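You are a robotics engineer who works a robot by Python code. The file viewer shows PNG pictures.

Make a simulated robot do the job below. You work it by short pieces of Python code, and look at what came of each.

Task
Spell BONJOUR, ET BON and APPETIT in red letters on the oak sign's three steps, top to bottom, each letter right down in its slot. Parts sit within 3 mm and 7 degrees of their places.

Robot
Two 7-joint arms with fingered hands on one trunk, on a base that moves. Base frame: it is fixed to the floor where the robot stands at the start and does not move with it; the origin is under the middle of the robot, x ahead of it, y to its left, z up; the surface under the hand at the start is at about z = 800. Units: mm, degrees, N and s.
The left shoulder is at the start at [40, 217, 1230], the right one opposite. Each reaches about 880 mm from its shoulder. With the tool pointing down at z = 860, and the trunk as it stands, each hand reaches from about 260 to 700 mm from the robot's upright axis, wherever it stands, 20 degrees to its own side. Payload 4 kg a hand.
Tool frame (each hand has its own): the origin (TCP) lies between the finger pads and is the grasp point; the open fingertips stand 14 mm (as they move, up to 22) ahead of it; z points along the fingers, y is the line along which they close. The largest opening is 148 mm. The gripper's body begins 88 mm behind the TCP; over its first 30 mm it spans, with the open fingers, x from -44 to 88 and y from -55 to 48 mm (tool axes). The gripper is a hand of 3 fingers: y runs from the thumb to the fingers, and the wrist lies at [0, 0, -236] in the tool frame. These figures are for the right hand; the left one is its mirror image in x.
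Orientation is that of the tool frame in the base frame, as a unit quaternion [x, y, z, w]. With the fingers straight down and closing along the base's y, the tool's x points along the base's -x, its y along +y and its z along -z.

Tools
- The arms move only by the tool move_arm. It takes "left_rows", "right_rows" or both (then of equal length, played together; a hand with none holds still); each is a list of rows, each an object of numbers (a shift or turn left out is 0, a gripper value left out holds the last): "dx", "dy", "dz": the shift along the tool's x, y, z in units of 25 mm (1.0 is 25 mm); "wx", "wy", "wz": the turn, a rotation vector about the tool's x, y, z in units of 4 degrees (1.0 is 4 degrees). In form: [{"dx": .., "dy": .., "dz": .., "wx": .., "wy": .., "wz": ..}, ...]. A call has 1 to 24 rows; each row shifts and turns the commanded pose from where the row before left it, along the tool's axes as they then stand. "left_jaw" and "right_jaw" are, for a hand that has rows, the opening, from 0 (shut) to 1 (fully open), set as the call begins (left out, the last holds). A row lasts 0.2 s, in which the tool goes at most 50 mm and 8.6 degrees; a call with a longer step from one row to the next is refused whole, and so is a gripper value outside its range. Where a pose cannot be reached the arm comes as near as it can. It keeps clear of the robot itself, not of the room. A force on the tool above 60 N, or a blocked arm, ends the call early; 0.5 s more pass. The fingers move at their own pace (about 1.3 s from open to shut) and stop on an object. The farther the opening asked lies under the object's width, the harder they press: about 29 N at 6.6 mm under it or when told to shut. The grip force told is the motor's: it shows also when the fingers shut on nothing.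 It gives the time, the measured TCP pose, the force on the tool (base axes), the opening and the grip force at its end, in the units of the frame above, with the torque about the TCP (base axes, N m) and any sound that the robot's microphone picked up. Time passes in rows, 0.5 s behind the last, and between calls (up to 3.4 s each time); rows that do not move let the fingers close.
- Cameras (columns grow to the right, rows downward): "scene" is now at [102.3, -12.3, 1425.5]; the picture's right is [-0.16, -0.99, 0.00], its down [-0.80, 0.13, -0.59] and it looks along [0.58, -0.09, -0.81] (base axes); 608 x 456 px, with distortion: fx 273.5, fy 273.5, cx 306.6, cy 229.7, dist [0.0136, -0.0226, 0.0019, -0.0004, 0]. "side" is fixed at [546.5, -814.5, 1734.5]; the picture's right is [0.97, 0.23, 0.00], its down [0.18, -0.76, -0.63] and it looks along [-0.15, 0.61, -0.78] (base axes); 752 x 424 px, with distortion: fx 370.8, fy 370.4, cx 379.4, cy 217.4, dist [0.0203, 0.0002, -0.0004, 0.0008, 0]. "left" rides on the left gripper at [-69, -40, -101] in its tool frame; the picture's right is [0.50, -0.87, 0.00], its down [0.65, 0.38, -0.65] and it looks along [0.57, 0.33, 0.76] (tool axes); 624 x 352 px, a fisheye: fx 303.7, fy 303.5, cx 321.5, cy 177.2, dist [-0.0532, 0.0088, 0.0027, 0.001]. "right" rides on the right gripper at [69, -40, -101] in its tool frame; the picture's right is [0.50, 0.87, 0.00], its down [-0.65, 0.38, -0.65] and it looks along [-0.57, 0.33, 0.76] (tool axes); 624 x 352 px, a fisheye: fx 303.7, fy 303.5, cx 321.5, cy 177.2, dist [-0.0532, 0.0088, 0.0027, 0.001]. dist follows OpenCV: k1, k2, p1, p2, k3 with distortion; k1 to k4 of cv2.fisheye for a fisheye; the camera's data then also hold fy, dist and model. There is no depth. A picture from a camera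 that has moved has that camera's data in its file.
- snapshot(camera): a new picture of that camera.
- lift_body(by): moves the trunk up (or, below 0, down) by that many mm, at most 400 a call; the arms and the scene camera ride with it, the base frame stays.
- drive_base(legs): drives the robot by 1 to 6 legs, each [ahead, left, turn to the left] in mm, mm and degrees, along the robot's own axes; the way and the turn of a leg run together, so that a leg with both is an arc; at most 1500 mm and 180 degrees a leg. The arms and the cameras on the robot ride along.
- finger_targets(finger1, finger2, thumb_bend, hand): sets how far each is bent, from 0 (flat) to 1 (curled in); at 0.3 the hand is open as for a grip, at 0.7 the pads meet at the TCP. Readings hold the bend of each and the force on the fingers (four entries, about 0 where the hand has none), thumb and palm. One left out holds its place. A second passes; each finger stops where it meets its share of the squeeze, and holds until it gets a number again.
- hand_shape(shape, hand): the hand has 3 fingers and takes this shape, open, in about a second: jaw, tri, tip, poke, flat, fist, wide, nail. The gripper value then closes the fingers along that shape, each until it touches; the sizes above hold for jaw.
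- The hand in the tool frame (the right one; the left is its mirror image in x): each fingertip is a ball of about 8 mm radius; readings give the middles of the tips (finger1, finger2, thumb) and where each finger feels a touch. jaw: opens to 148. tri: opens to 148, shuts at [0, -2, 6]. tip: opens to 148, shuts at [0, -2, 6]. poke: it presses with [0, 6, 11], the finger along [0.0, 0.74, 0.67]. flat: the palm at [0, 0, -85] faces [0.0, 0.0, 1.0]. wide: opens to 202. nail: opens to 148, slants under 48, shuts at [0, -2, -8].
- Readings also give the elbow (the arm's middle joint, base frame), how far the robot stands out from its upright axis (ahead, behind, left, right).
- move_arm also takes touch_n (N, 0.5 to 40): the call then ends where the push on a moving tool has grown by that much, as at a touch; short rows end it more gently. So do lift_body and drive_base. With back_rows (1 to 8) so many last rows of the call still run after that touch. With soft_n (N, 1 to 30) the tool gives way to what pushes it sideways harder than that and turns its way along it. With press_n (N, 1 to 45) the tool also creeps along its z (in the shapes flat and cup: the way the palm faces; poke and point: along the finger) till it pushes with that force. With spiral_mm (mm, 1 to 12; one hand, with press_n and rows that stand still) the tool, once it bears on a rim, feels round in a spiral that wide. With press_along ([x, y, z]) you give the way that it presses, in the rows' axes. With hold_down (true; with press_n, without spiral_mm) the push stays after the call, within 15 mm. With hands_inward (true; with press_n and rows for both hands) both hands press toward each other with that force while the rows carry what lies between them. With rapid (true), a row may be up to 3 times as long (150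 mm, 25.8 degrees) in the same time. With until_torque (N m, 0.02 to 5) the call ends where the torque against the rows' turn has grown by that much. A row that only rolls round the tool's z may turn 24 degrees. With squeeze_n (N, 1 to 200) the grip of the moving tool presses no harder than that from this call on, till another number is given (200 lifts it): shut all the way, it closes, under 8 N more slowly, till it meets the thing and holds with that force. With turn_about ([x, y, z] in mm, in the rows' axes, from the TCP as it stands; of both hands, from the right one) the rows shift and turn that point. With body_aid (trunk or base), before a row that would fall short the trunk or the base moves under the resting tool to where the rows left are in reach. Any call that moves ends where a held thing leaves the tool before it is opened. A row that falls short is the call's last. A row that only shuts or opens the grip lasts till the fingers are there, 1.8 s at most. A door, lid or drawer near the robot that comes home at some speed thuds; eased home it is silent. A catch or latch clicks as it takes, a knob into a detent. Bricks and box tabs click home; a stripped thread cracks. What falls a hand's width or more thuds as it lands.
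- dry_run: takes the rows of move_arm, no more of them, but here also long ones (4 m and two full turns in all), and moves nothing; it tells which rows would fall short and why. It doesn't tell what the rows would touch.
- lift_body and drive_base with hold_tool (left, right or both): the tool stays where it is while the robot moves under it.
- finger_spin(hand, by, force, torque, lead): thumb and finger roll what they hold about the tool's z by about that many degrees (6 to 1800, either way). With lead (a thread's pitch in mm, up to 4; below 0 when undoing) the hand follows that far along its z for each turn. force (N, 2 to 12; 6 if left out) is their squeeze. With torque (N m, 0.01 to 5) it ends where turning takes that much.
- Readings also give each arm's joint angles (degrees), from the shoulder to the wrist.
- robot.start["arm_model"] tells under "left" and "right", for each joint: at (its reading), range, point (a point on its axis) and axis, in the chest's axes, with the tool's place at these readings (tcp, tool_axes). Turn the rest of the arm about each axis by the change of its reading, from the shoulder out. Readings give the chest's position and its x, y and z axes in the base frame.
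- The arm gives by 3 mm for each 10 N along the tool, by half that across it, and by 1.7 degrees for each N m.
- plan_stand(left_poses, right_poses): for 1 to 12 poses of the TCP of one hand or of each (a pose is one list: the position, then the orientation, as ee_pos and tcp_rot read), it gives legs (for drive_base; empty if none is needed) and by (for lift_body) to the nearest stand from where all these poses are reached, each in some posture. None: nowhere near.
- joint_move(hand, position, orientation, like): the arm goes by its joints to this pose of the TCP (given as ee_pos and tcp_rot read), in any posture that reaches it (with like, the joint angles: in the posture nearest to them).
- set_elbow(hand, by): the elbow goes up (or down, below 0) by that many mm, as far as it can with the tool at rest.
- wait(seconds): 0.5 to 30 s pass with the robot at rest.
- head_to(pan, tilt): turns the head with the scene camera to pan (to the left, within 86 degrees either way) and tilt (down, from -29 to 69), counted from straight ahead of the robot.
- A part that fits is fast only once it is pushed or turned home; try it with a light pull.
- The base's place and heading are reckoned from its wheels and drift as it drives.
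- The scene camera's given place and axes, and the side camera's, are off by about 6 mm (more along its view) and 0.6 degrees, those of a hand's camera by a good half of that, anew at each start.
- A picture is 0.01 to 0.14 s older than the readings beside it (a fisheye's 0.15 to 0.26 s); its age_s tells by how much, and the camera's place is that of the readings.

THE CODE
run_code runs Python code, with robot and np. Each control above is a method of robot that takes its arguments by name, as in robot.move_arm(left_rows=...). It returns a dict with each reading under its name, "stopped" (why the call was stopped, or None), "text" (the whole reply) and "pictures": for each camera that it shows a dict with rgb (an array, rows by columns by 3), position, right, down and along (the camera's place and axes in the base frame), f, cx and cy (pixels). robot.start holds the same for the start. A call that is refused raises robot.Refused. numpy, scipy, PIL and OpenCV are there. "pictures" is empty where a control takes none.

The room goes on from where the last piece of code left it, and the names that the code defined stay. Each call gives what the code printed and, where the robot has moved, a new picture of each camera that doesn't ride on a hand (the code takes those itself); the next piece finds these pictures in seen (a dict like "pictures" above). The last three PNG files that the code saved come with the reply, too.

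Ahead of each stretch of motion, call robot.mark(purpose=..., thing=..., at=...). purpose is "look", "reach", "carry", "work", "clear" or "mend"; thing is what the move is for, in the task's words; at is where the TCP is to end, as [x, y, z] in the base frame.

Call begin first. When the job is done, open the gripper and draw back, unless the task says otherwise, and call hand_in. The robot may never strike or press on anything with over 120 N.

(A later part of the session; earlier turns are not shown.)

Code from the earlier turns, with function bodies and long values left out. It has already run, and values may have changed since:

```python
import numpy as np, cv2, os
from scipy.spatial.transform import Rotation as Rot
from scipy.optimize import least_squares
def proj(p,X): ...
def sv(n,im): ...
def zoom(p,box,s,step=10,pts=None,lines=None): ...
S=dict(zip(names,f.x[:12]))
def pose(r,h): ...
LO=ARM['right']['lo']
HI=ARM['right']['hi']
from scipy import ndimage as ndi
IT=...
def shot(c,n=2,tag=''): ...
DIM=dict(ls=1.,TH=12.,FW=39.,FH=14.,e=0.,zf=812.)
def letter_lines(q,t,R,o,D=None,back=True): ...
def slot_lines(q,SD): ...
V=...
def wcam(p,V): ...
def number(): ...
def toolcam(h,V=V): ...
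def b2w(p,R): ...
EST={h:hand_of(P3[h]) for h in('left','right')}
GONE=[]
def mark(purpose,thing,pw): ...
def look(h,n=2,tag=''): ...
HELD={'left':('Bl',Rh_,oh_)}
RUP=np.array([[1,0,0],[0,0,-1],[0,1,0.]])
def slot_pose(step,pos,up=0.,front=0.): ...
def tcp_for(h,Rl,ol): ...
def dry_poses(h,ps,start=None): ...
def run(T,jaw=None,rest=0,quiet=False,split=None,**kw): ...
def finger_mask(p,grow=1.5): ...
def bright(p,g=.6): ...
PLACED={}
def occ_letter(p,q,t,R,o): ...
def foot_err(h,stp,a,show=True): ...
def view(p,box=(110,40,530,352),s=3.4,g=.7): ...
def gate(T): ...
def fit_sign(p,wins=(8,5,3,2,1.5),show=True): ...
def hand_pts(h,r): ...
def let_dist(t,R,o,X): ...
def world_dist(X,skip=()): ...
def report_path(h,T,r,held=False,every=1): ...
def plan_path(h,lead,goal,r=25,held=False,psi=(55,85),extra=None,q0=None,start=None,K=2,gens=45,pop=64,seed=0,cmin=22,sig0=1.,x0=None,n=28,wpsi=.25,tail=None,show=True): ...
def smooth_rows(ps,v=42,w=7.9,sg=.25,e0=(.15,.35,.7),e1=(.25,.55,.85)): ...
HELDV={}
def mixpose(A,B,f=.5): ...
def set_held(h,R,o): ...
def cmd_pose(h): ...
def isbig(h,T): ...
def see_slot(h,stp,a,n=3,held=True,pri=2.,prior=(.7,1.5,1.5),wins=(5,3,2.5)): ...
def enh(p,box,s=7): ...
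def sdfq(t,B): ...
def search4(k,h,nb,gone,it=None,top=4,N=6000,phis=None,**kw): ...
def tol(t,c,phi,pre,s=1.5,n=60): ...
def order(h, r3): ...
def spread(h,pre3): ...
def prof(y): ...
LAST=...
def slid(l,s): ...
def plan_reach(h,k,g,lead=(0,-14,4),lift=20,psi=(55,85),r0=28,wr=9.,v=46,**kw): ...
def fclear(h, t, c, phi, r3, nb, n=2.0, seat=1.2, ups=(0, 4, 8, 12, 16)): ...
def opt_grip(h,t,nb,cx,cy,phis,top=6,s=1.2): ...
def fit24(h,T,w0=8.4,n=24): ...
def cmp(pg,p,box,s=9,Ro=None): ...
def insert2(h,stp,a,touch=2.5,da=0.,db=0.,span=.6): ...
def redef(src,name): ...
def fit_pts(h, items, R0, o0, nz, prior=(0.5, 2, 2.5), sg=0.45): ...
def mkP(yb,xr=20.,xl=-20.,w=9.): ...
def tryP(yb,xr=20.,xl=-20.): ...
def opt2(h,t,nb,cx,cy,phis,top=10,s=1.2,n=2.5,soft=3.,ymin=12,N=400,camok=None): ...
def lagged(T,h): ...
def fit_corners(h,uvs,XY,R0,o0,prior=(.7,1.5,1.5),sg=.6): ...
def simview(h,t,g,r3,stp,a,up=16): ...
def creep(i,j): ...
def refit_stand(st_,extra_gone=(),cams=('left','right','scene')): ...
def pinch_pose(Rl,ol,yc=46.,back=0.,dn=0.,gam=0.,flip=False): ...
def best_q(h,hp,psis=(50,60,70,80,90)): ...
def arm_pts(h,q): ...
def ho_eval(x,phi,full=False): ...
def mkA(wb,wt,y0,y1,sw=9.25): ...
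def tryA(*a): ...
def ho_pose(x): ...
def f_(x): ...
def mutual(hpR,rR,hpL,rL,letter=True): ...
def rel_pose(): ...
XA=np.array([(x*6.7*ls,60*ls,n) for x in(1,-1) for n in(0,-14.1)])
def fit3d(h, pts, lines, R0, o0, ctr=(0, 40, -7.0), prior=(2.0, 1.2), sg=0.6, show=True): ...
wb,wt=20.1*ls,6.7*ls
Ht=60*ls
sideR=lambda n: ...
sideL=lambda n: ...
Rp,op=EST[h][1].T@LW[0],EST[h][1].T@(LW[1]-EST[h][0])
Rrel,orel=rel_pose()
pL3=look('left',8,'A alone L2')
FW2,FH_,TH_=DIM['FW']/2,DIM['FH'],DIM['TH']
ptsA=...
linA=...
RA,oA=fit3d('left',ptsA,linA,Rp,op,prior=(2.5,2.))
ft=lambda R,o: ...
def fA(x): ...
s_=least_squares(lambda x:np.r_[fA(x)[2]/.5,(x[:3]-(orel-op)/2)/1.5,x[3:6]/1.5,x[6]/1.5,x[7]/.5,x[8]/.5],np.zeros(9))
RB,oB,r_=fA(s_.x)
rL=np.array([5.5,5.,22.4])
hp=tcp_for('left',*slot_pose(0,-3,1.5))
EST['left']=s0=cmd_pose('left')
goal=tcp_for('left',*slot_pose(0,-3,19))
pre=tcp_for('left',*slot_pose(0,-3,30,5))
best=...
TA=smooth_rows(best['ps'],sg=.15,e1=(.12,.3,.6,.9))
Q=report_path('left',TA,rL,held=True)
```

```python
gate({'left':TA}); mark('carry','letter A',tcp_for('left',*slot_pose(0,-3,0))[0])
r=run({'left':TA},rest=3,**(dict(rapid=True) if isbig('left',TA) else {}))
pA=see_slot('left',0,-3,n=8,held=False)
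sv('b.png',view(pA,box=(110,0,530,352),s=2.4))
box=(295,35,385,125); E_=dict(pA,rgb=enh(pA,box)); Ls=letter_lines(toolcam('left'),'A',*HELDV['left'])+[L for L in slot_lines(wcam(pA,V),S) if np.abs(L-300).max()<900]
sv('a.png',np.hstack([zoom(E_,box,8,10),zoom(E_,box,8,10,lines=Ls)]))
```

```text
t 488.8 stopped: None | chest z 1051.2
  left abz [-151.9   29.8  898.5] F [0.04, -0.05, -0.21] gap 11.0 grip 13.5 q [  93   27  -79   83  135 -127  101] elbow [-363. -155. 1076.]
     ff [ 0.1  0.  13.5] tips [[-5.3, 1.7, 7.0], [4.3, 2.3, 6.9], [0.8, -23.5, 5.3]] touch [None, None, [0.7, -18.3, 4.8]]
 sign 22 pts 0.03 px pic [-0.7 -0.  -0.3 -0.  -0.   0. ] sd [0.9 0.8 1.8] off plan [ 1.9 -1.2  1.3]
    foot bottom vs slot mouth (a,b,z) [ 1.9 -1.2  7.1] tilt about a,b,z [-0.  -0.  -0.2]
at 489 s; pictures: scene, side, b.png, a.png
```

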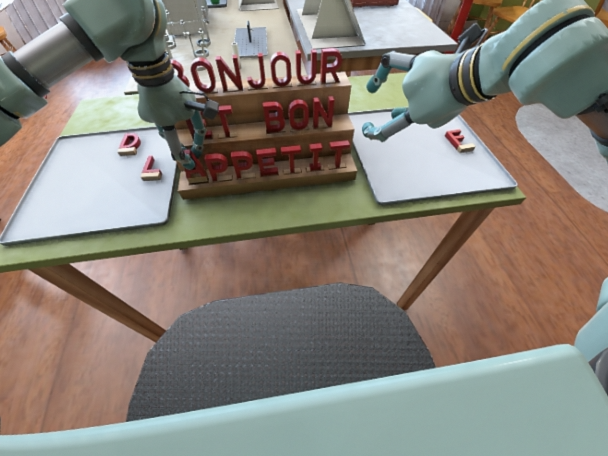

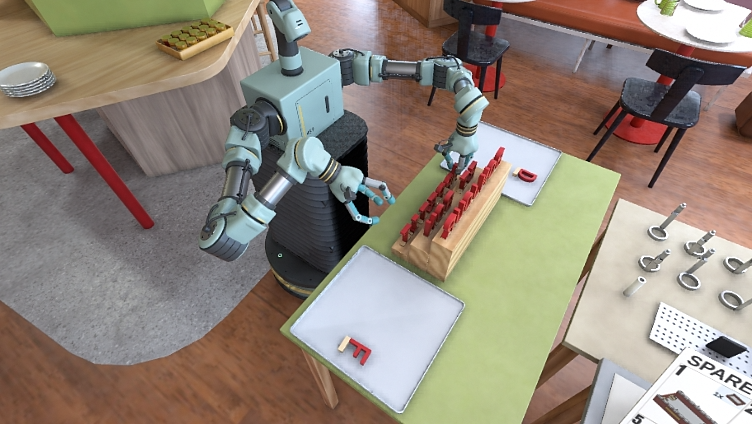

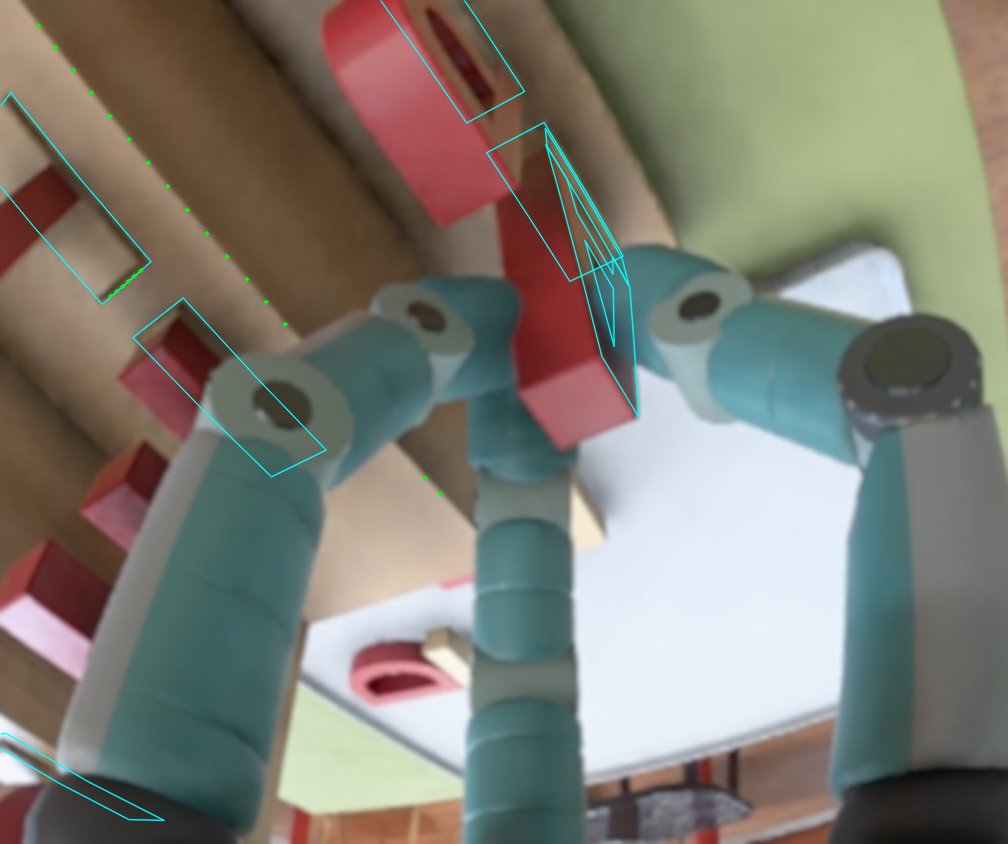

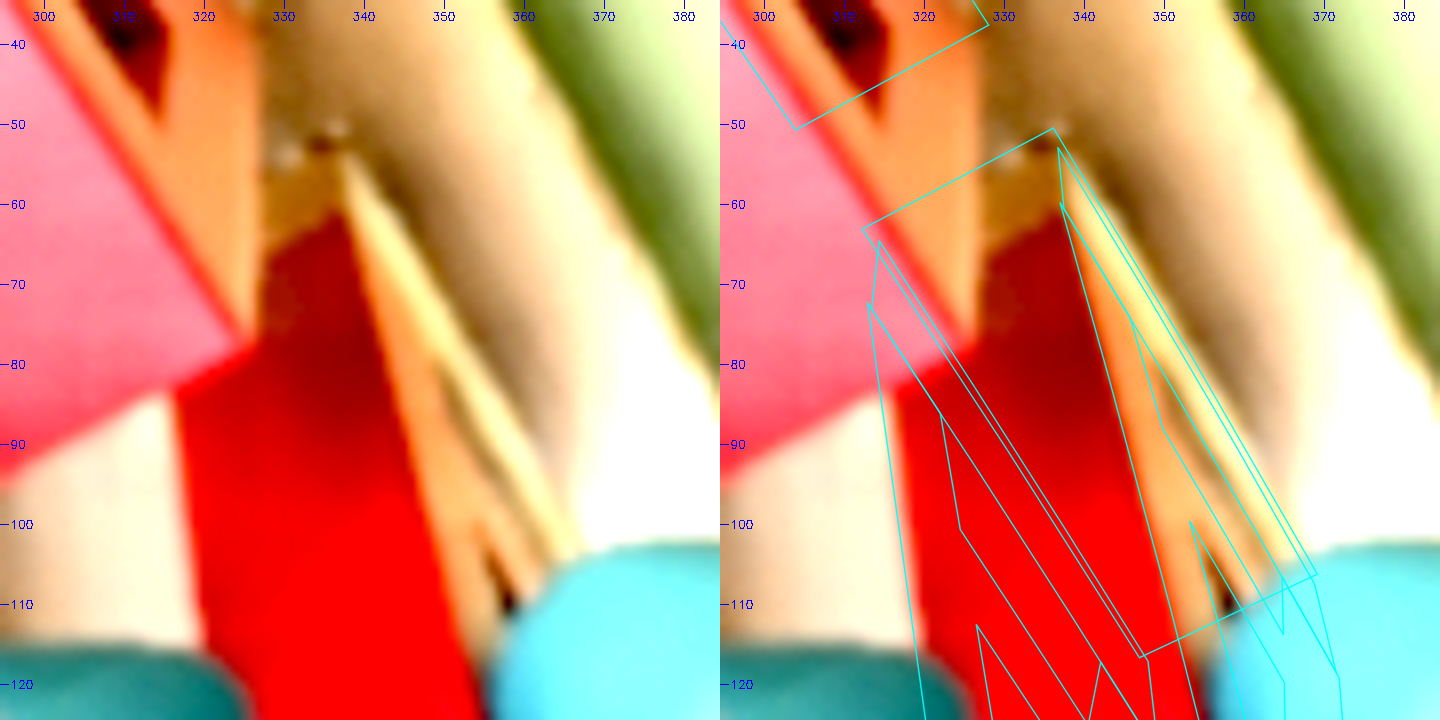

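```python
def alignA(up=16.,da=0.,db=0.):
    h='left'; e,ang=foot_err(h,0,-3,False); u0=e[2]+DIM['FH']; g=lambda u:tcp_for(h,RUP,slot_pose(0,-3,u)[1]+[da,db,0]); um=max(u0-1,up+1.5)
    run({h:[g(um),g(up)]},rest=3); return lookA()
def lookA(n=10):
    p=see_slot('left',0,-3,n=n,held=False)
    box=(310,38,376,114); E_=dict(p,rgb=enh(p,(325,40,365,100))); Ls=letter_lines(toolcam('left'),'A',*HELDV['left'])+[L for L in slot_lines(wcam(p,V),S) if np.abs(L-300).max()<900]
    sv('a.png',np.hstack([zoom(bright(p,.6),box,11,4),zoom(bright(p,.6),box,11,4,lines=Ls)])); sv('b.png',view(p,box=(110,0,530,352),s=2.4)); return p
pA2=alignA(16.5,da=.2,db=-.1)
```

```text
t 489.9 stopped: None | chest z 1051.2
  left abz [-154.7   33.3  894.5] F [0.18, -0.1, 0.08] gap 11.0 grip 14.8 q [  93   27  -79   83  134 -127  100] elbow [-364. -155. 1073.]
     ff [ 0.   0.1 13.5] tips [[-5.3, 1.7, 7.0], [4.3, 2.3, 6.9], [0.8, -23.5, 5.3]] touch [None, None, [-0.4, -18.3, 4.7]]
 sign 33 pts 0.11 px pic [-0.6 -0.1 -0.2  0.  -0.   0. ] sd [0.7 0.5 0.5] off plan [-1.4  1.9 -1.1]
    foot bottom vs slot mouth (a,b,z) [-1.2  1.8  2.2] tilt about a,b,z [ 0.  -0.  -0.1]
at 490 s; pictures: scene, side, a.png, b.png
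```

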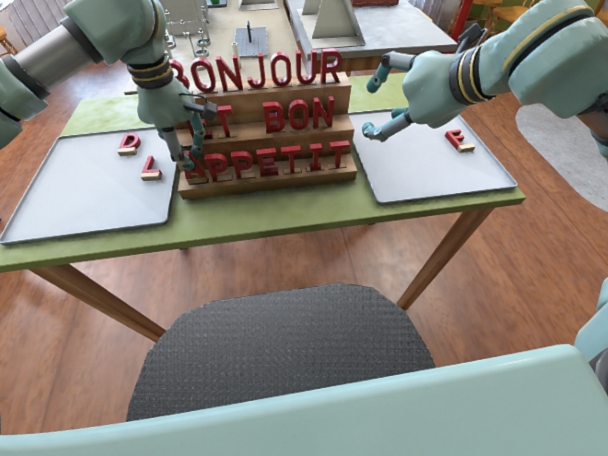

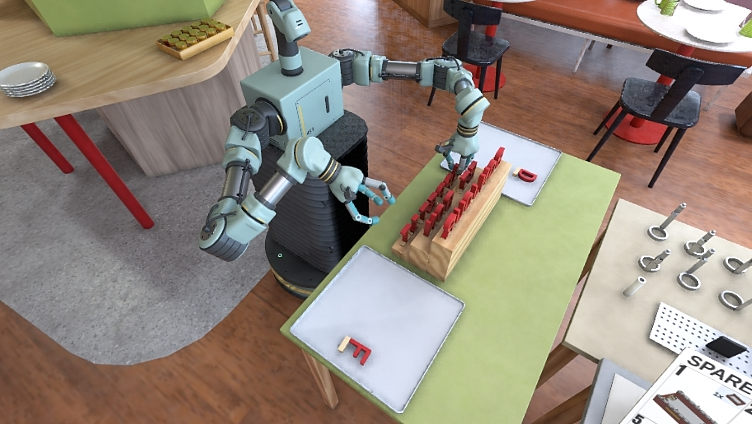

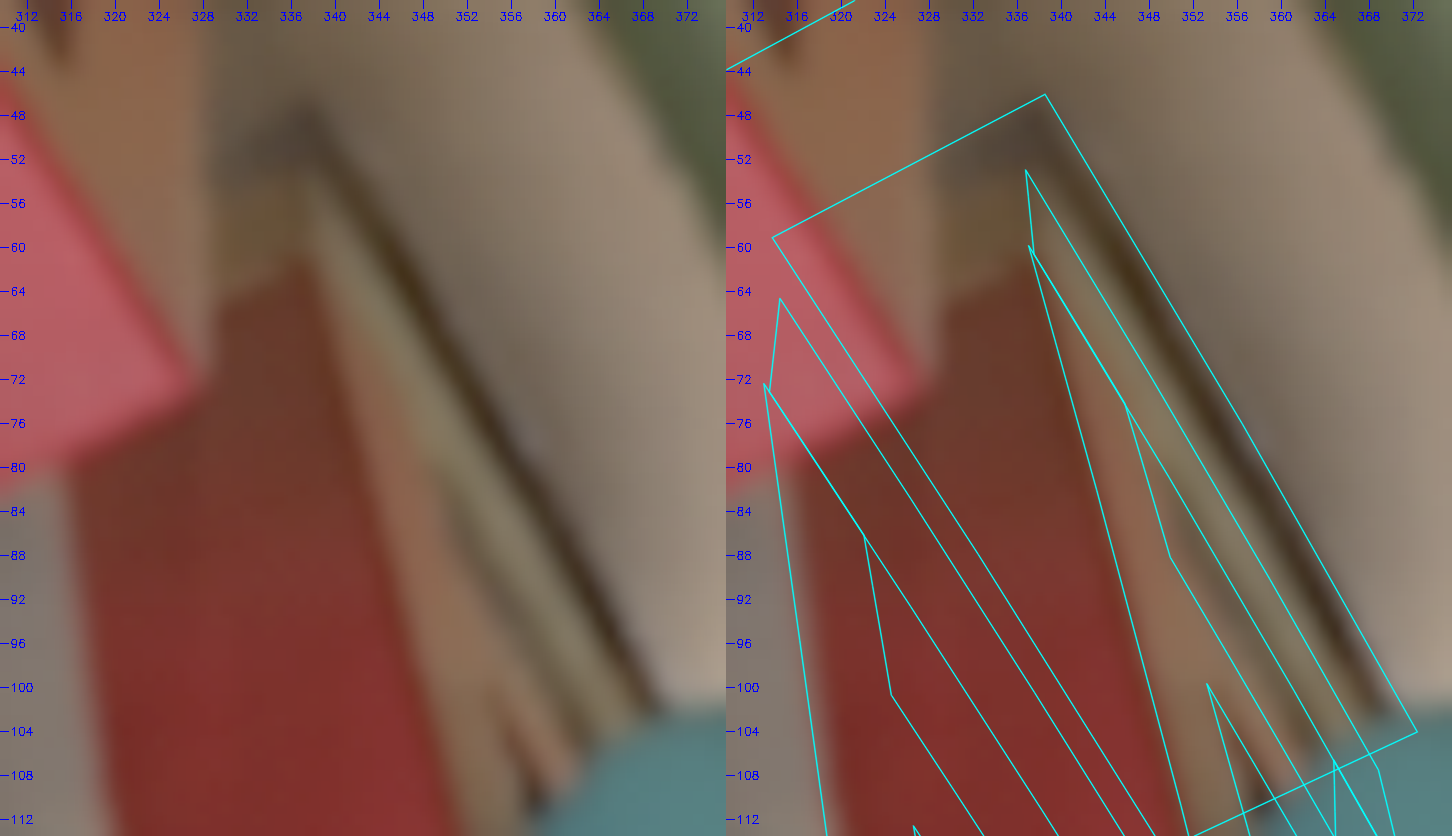

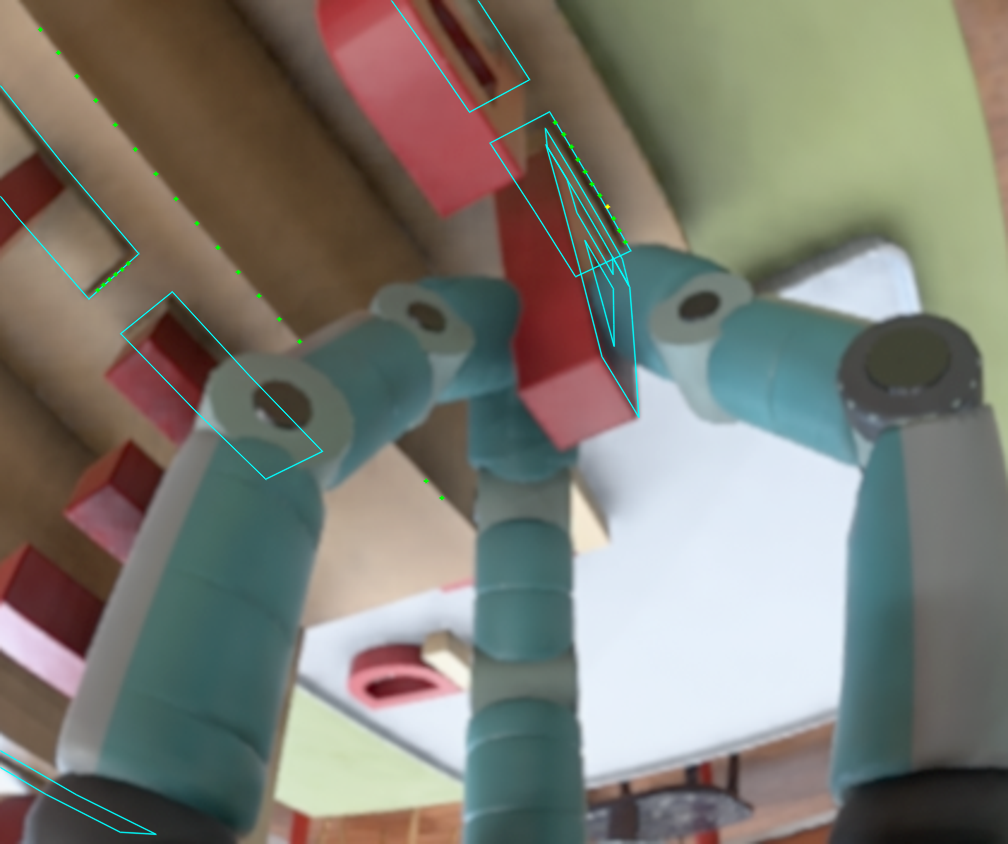

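```python
c_=cmd_pose('left'); m_=b2w(*pose(LAST,'left')); print('cmd',c_[0].round(2),'meas',m_[0].round(2),'vis',EST['left'][0].round(2),np.degrees(Rot.from_matrix(m_[1]@c_[1].T).as_rotvec()).round(2))
print('before',b2w(*pA['tcp'])[0].round(2),np.degrees(Rot.from_matrix(m_[1]@b2w(*pA['tcp'])[1].T).as_rotvec()).round(2))
# profiles across the foot's front bottom edge and the slot's front edge
q=toolcam('left'); R_,o_=HELDV['left']; g=pA2['rgb'].astype(float)
for x in (16,8,0,-8,-14):
    uv=proj(q,np.array([[x,-FH_,0],[x-1,-FH_,0]])@R_.T+o_); t_=(uv[1]-uv[0])/np.linalg.norm(uv[1]-uv[0]); n_=np.array([t_[1],-t_[0]]); ds=np.arange(-3,8.1,1.)
    for nm,pp in (('now',pA2),('free',pL3)):
        pr=np.mean([ndi.map_coordinates(pp['rgb'][...,0].astype(float),[(uv[0][1]+ds*n_[1]+k*t_[1]),(uv[0][0]+ds*n_[0]+k*t_[0])],order=1) for k in(-2,-1,0,1,2)],0); print(x,nm,pr.round().astype(int))
print(ds)
sv('a.png',zoom(dict(pA2,rgb=enh(pA2,(328,40,346,62))),(324,38,352,66),30,2))
```

```text
cmd [-154.57   32.58  894.9 ] meas [-154.74   33.28  894.5 ] vis [-153.97   33.33  895.26] [-0.02 -0.1  -0.32]
before [-151.92   29.79  898.5 ] [0. 0. 0.]
16 now [60 65 67 65 55 43 37 41 50 59 63 65]
16 free [200 190 183 183 187 187 186 185 185 185 185 186]
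8 now [84 83 82 75 59 41 33 40 53 61 63 65]
8 free [170 177 170 147 115  95  94 100 114 136 158 173]
0 now [67 73 78 74 59 39 30 39 55 63 65 67]
0 free [152 163 163 147 124 109 104 101  97  91  84  80]
-8 now [62 71 77 74 59 39 29 39 59 75 84 88]
-8 free [143 158 163 159 149 141 137 136 136 135 134 133]
-14 now [ 60  70  76  74  61  46  44  63  87 103 110 113]
-14 free [139 156 163 159 149 140 137 136 136 136 136 136]
[-3. -2. -1.  0.  1.  2.  3.  4.  5.  6.  7.  8.]
at 490 s; pictures: scene, side, a.png
```

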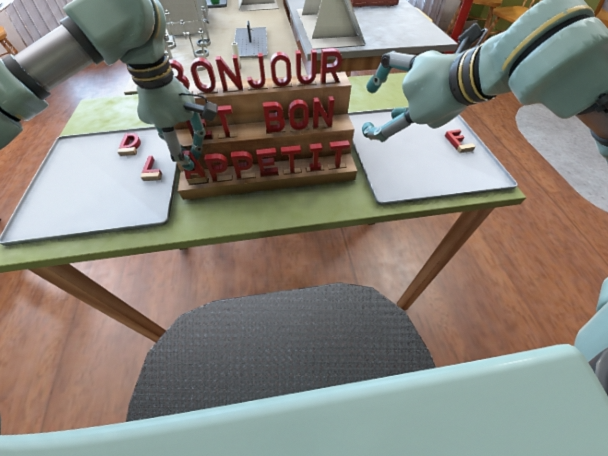

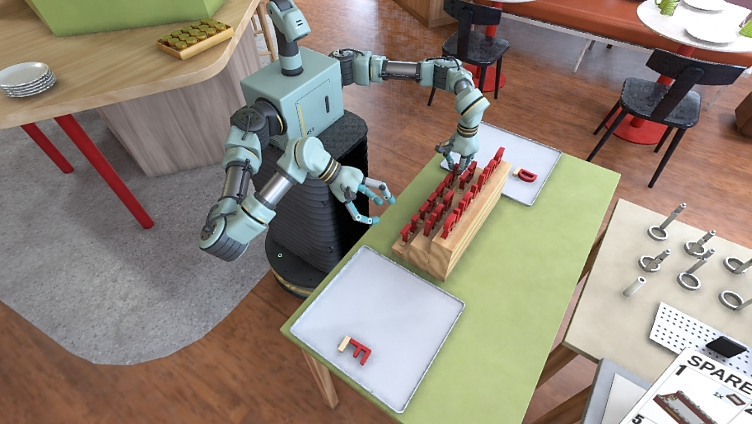

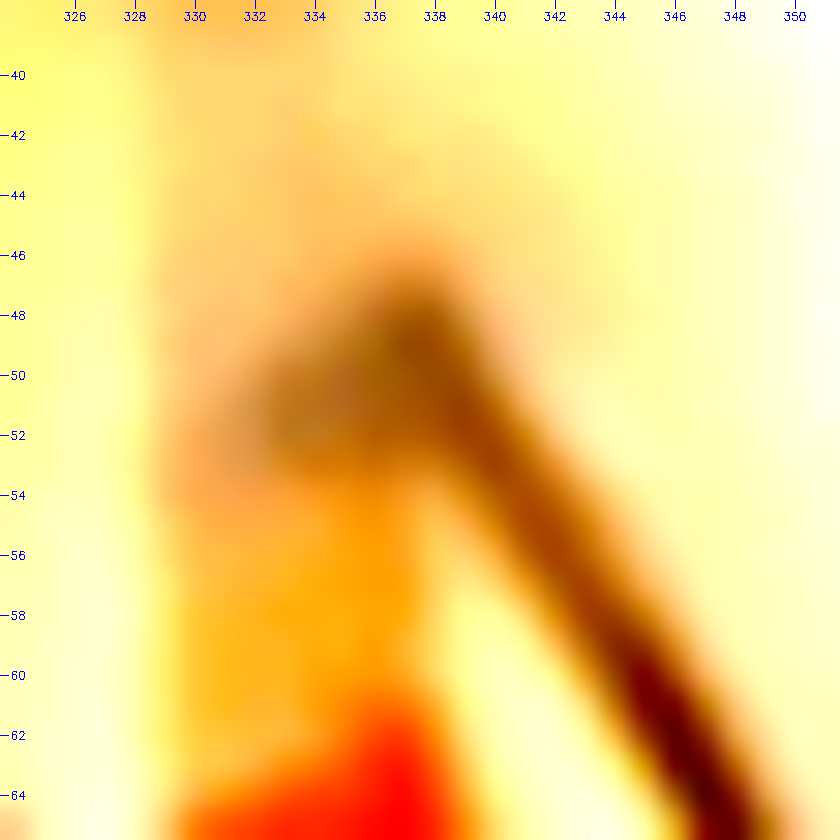

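```python
s0=EST['left']; d=np.array([1.3,-.85,0]); z0=b2w(*pose(LAST,'left'))[0][2]
T=[(s0[0]+d*.6-[0,0,.1],s0[1]),(s0[0]+d-[0,0,.4],s0[1])]+[(s0[0]+d-[0,0,z],s0[1]) for z in(.8,1.3,2,2.8,3.8,5.2,7,9,11,12.4,13.4,14.2,15,15.7)]
mark('work','letter A',T[-1][0]+[0,0,1.5]); r=run({'left':T},touch_n=3.); dz=z0-b2w(*pose(r,'left'))[0][2]; print('went down %.1f -> foot bottom at %.1f'%(dz,2.2-dz))
pA3=lookA(6)
```

```text
t 493.6 stopped: stopped in row 16 (left hand): the force on the tool changed by as much as was asked; the commanded pose now lies on the row's line, as far along as the tool got | chest z 1051.2
  left abz [-154.2   30.7  882.4] F [0.4, -0.2, 1.1] gap 11.0 grip 13.7 q [  91   28  -79   84  133 -126  100] elbow [-361. -158. 1061.]
     ff [ 0.   0.  14.1] tips [[-5.3, 1.7, 7.0], [4.3, 2.3, 6.9], [0.8, -23.5, 5.3]] touch [None, None, [0.0, -18.1, 5.6]]
!! left stopped in row 16 (left hand): the force on the tool changed by as much as was asked; the commanded pose now lies on the row's line, as far along as the tool got off by [-1.56 -1.79  2.84]
went down 12.1 -> foot bottom at -9.9
 sign 24 pts 0.05 px pic [-0.9 -0.7 -0.6 -0.  -0.1  0.1] sd [1.  0.6 1.7] off plan [ 2.   0.5 -0. ]
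    foot bottom vs slot mouth (a,b,z) [  0.5  -0.4 -10.6] tilt about a,b,z [-0.1  0.  -0.1]
at 494 s; pictures: scene, side, a.png, b.png
```

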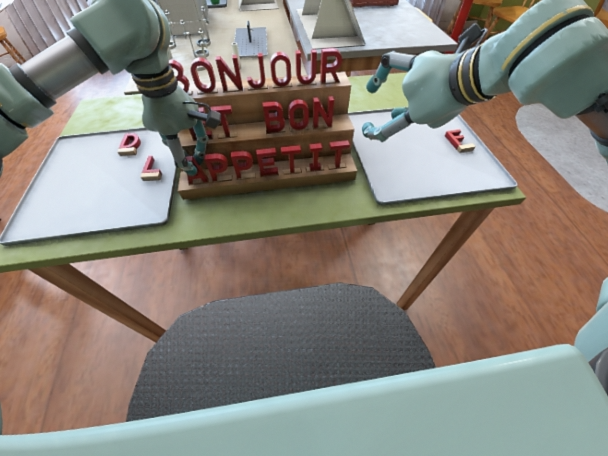

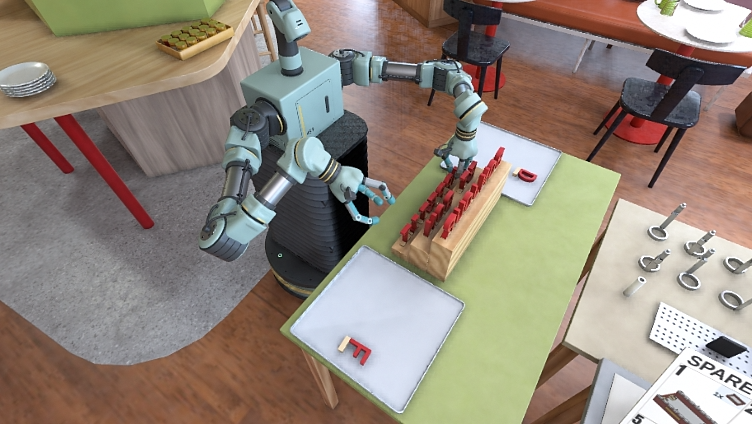

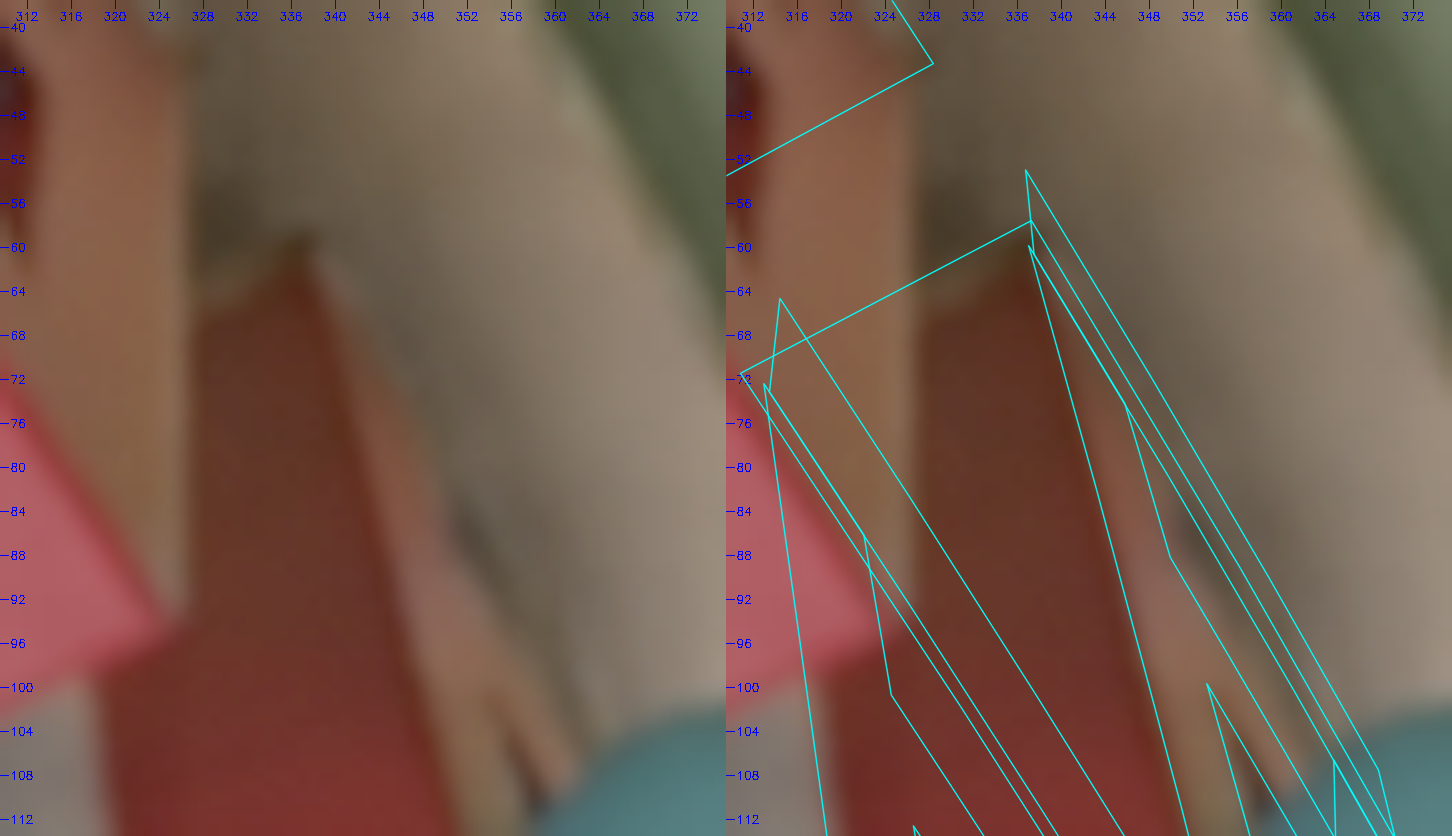

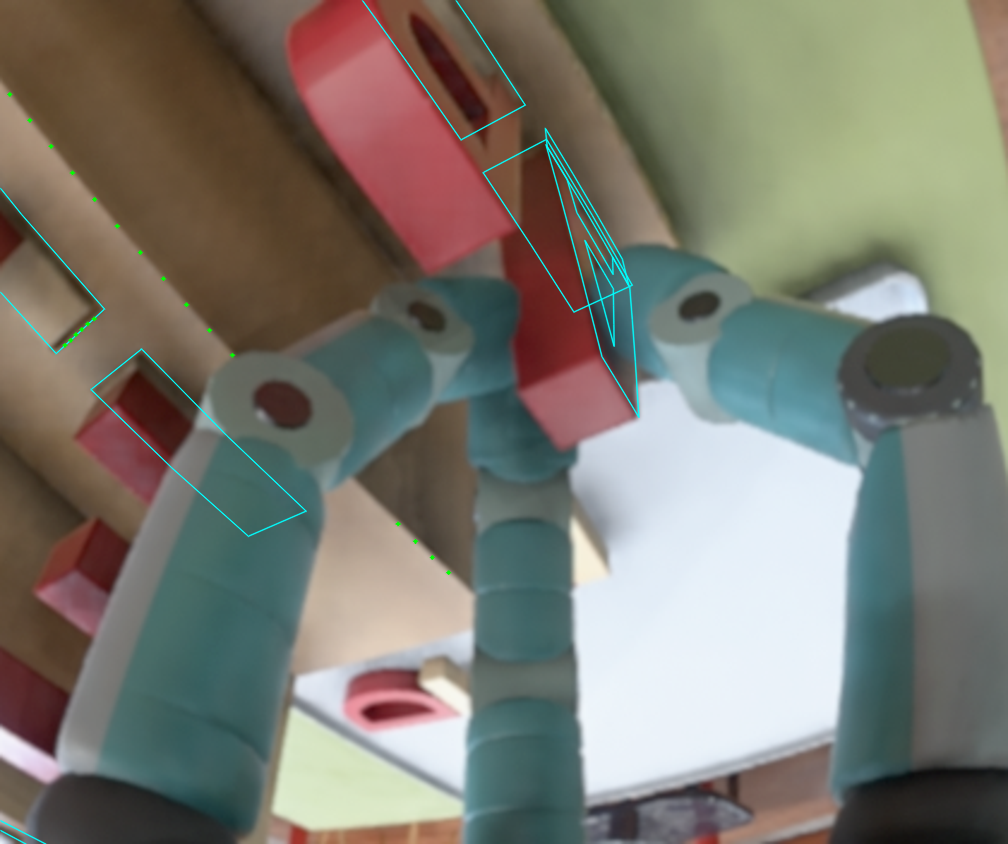

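```python
pS=shot('scene',10); sv('a.png',zoom(bright(pS,.7),(170,135,270,205),12,10))
c_=cmd_pose('left'); print('cmd',c_[0].round(2),'meas',b2w(*pose(LAST,'left'))[0].round(2),'vis',EST['left'][0].round(2))
s0=EST['left']; Rg=Rot.from_rotvec(np.radians((14,-8,0))).as_matrix()@s0[1]
ps=[s0,(s0[0]+[0,0,24],s0[1]),(s0[0]+[0,-3,38],s0[1]),(s0[0]+[-12,-22,58],mixpose(s0[::-1],(Rg,s0[0]),.2)[0]),(np.array((-235,-45,985.)),Rg)]
TL=smooth_rows(ps,sg=.15,v=36,e0=(.1,.2,.3,.45,.7),e1=(.25,.55,.85)); print(dry_poses('left',TL,s0))
rs=np.array((12.5,12.5,29.)); report_path('left',TL,rs); P,rr=hand_pts('left',rs)
print([round(float((let_dist('A',*slot_pose(0,-3,1.5),hp[0]+P@hp[1].T)-rr).min()),1) for hp in [s0]+TL])
```

```text
cmd [-153.14   31.72  881.9 ] meas [-154.23   30.69  882.4 ] vis [-152.24   31.21  882.37]
every row is in reach
0 [-152   31  885] z [ 0.    0.02 -1.  ] [  92   28  -79   83  133 -126  100] psi 81 arm (136, 38) hand (4.5, 'sign') err 0
1 [-152   31  892] z [ 0.    0.02 -1.  ] [  92   27  -79   83  134 -126  100] psi 81 arm (135, 38) hand (6.3, 'sign') err 0
2 [-152   31  901] z [ 0.    0.02 -1.  ] [  94   27  -79   83  135 -127  100] psi 82 arm (135, 38) hand (10.6, 'sign') err 0
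3 [-152   29  915] z [ 0.    0.02 -1.  ] [  95   27  -80   83  137 -128  101] psi 82 arm (135, 40) hand (14.6, '@E2') err 0
4 [-159   18  931] z [ 0.02  0.05 -1.  ] [  97   30  -79   87  139 -127  103] psi 82 arm (140, 55) hand (31.3, '@Pf') err 0
5 [-177    0  948] z [ 0.05  0.11 -0.99] [  98   36  -78   95  138 -126  104] psi 81 arm (151, 81) hand (51.8, '@E2') err 0
6 [-199  -17  962] z [ 0.08  0.17 -0.98] [  98   42  -75  102  138 -124  104] psi 79 arm (162, 106) hand (74.6, '@E2') err 0
7 [-217  -32  974] z [ 0.11  0.22 -0.97] [  99   46  -73  107  137 -123  104] psi 77 arm (171, 130) hand (97.9, '@E2') err 1
8 [-230  -41  982] z [ 0.13  0.25 -0.96] [  99   50  -71  110  137 -122  104] psi 75 arm (177, 147) hand (113.9, '@E2') err 1
9 [-235  -45  985] z [ 0.14  0.26 -0.95] [  99   51  -70  112  137 -121  103] psi 75 arm (179, 155) hand (121.3, '@E2') err 1
[1.5, 1.7, 1.8, 2.5, 10.5, 17.8, 36.8, 59.9, 82.4, 97.8, 104.8]
at 494 s; pictures: scene, side, a.png
```

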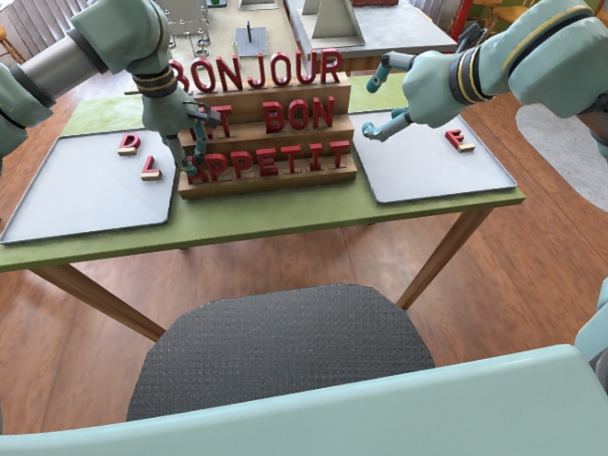

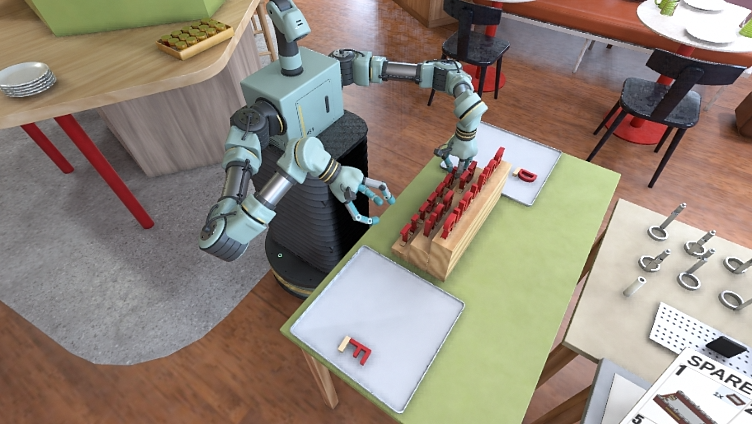

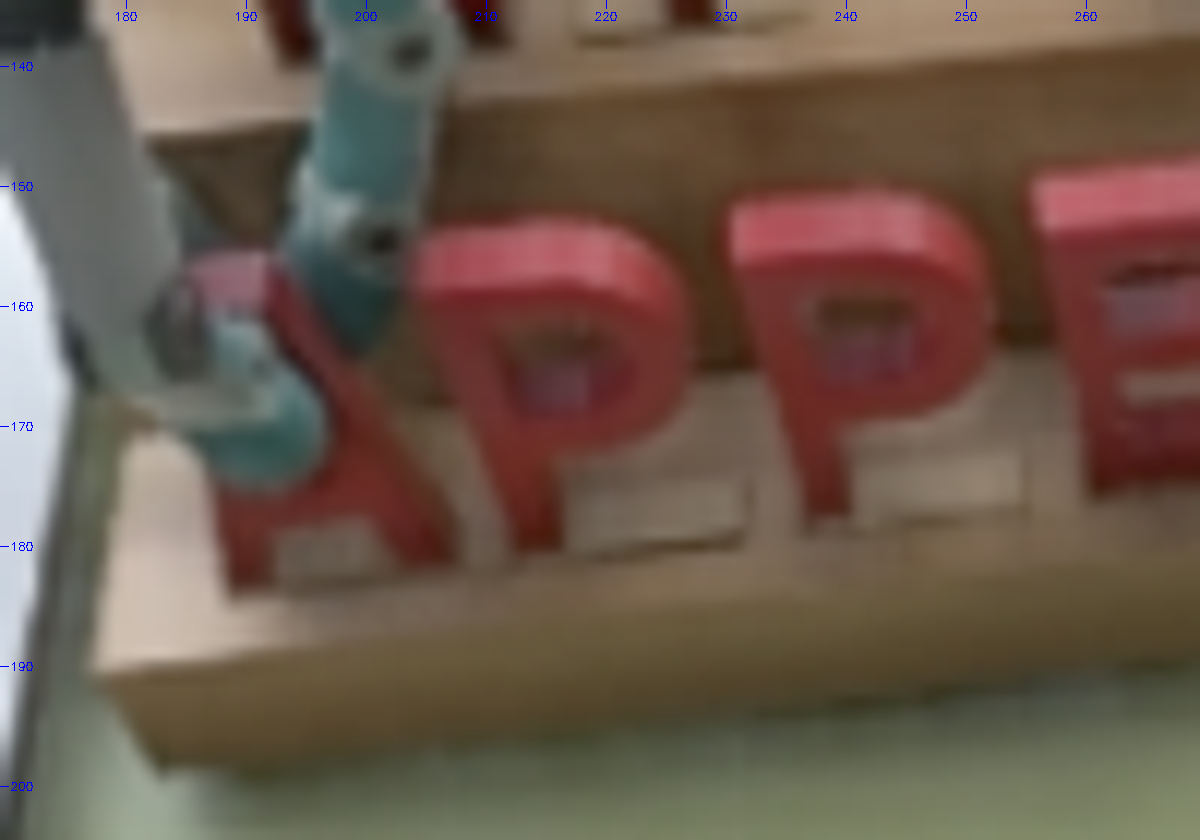

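```python
mark('clear','letter A',TL[-1][0]); spread('left',(13,13,29.5))
ff=np.array(LAST['left_finger forces'])[[0,1,4]]; F_=np.array(LAST['left_wrist_force']); tr=np.linalg.norm(np.array(LAST['left_fingertips'])[:,:2],axis=1); print(tr.round(1))
pA4=look('left',4,'A released'); sv('b.png',zoom(bright(pA4,.7),(230,20,440,230),4.5,10))
if ff.max()<1.5 and np.linalg.norm(F_)<3 and tr[:2].min()>10.5 and tr[2]>27:
    gate({'left':TL}); r=run({'left':TL},rest=1); PLACED[(0,-3)]=('A',*slot_pose(0,-3,1.5)); del HELD['left']
    pS=shot('scene',12); sv('a.png',zoom(bright(pS,.8),(150,40,370,210),6,10))
```

```text
t 494.7 stopped: None | chest z 1051.2
  left abz [-153.8   30.7  882. ] F [-0.24, -0.17, 0.55] gap 23.9 grip 0.1 q [  91   28  -79   84  133 -126  100] elbow [-361. -158. 1061.]
     ff [0.  0.1 0. ] tips [[-11.3, 7.1, 5.1], [12.5, 6.9, 5.4], [-0.2, -30.5, 6.1]] touch None
[13.3 14.3 30.5]
t 497.3 stopped: None | chest z 1050.9
  left abz [-235.5  -45.   983.5] F [0.0, 1.1, -0.3] gap 23.7 grip 0.1 q [  99   51  -71  112  137 -121  104] elbow [-489. -244. 1100.]
     ff [0.1 0.  0.1] tips [[-11.3, 7.1, 5.1], [12.5, 6.9, 5.4], [-0.2, -30.5, 6.1]] touch None
at 497 s; pictures: scene, side, b.png, a.png
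```

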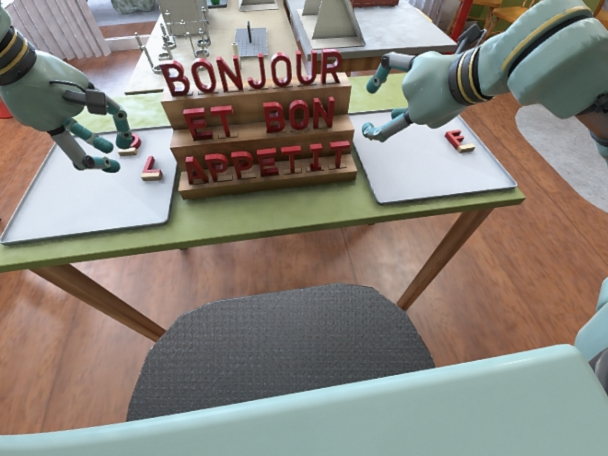

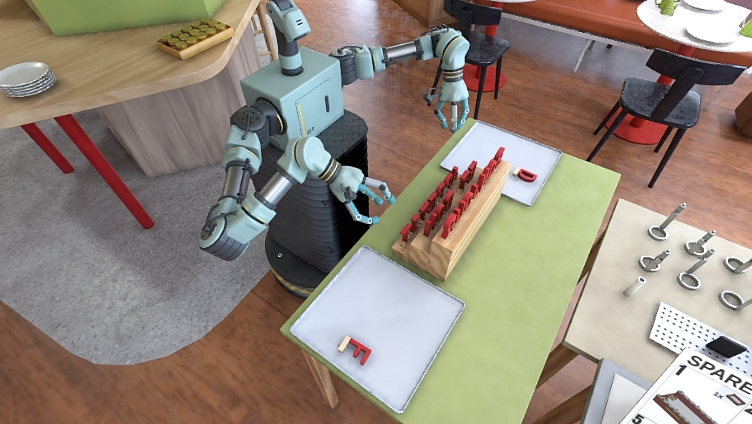

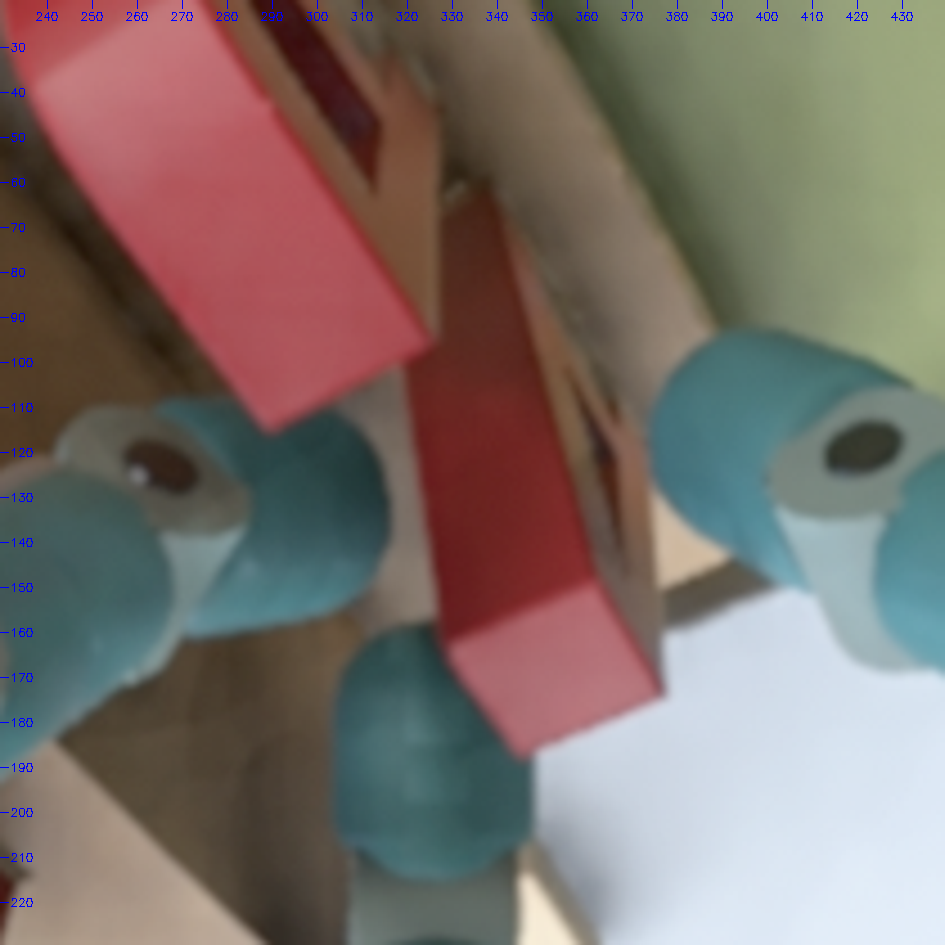

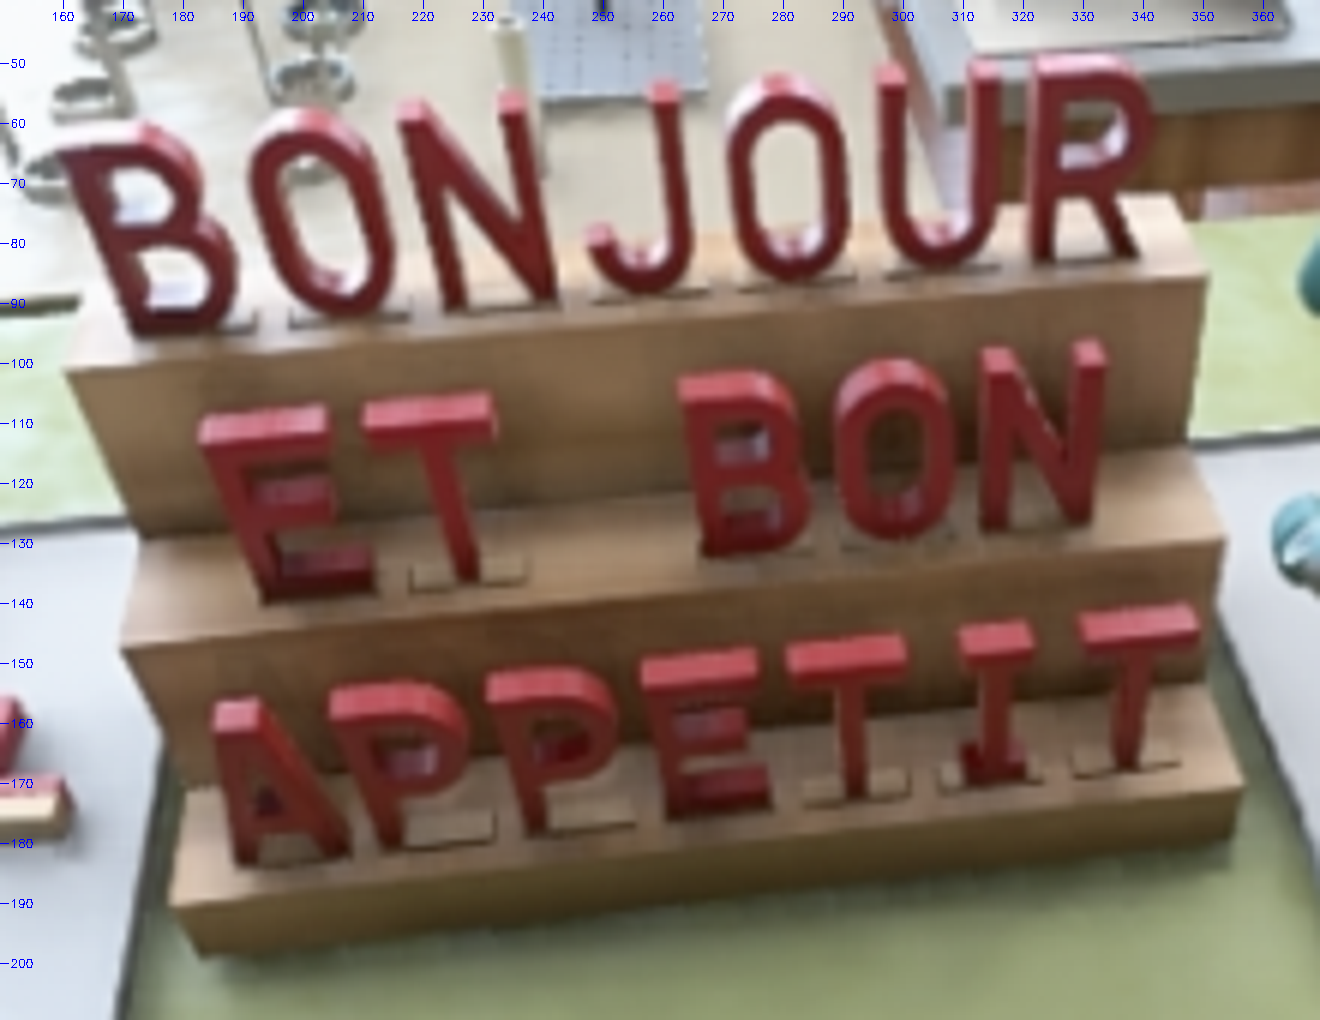

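```python
pl_=look('left',8,'final L'); pr_=look('right',8,'final R'); ps_=shot('scene',16,'final S'); number()
def seated_lines(q): return sum([letter_lines(q,IT[k][0],R,o,back=False) for (k,R,o) in PLACED.values()],[])
print(len(PLACED),sorted((kk,IT[v[0]][0]) for kk,v in PLACED.items()))
outs=[]
for p in (ps_,pl_,pr_):
    p['gone']=list(GONE); p['occ']=finger_mask(p) if p['cam']!='scene' else np.zeros(p['rgb'].shape[:2],bool); p['pri']=[3.]*3+[.4]*3
    try:
        q=wcam(p,V)
        for (k_,R_,o_) in PLACED.values(): occ_letter(p,q,IT[k_][0],R_,o_)
        fit_sign(p,show=False); print(p['cam'],len(p['meas'][0]['uv']),V['pic%d'%p['id']].round(1))
    except Exception as e: print(p['cam'],'no sign fit',repr(e))
sv('a.png',zoom(bright(ps_,.8),(150,40,370,210),6.5,0,lines=seated_lines(wcam(ps_,V))))
sv('b.png',zoom(bright(pl_,.8),(0,0,624,352),2.4,0)); sv('c.png',zoom(bright(pr_,.8),(0,0,624,352),2.4,0))
```

```text
19 [((0, -3), 'A'), ((0, -2), 'P'), ((0, -1), 'P'), ((0, 0), 'E'), ((0, 1), 'T'), ((0, 2), 'I'), ((0, 3), 'T'), ((1, -2.5), 'E'), ((1, -1.5), 'T'), ((1, 0.5), 'B'), ((1, 1.5), 'O'), ((1, 2.5), 'N'), ((2, -3), 'B'), ((2, -2), 'O'), ((2, -1), 'N'), ((2, 0), 'J'), ((2, 1), 'O'), ((2, 2), 'U'), ((2, 3), 'R')]
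scene 31 [ 0.1  0.4 -0.6 -0.1 -0.1  0.2]
left 22 [-1.   0.3  0.6 -0.  -0.   0. ]
right 59 [-0.1  1.1 -0.5  0.  -0.1  0.2]
at 497 s; pictures: a.png, b.png, c.png
```

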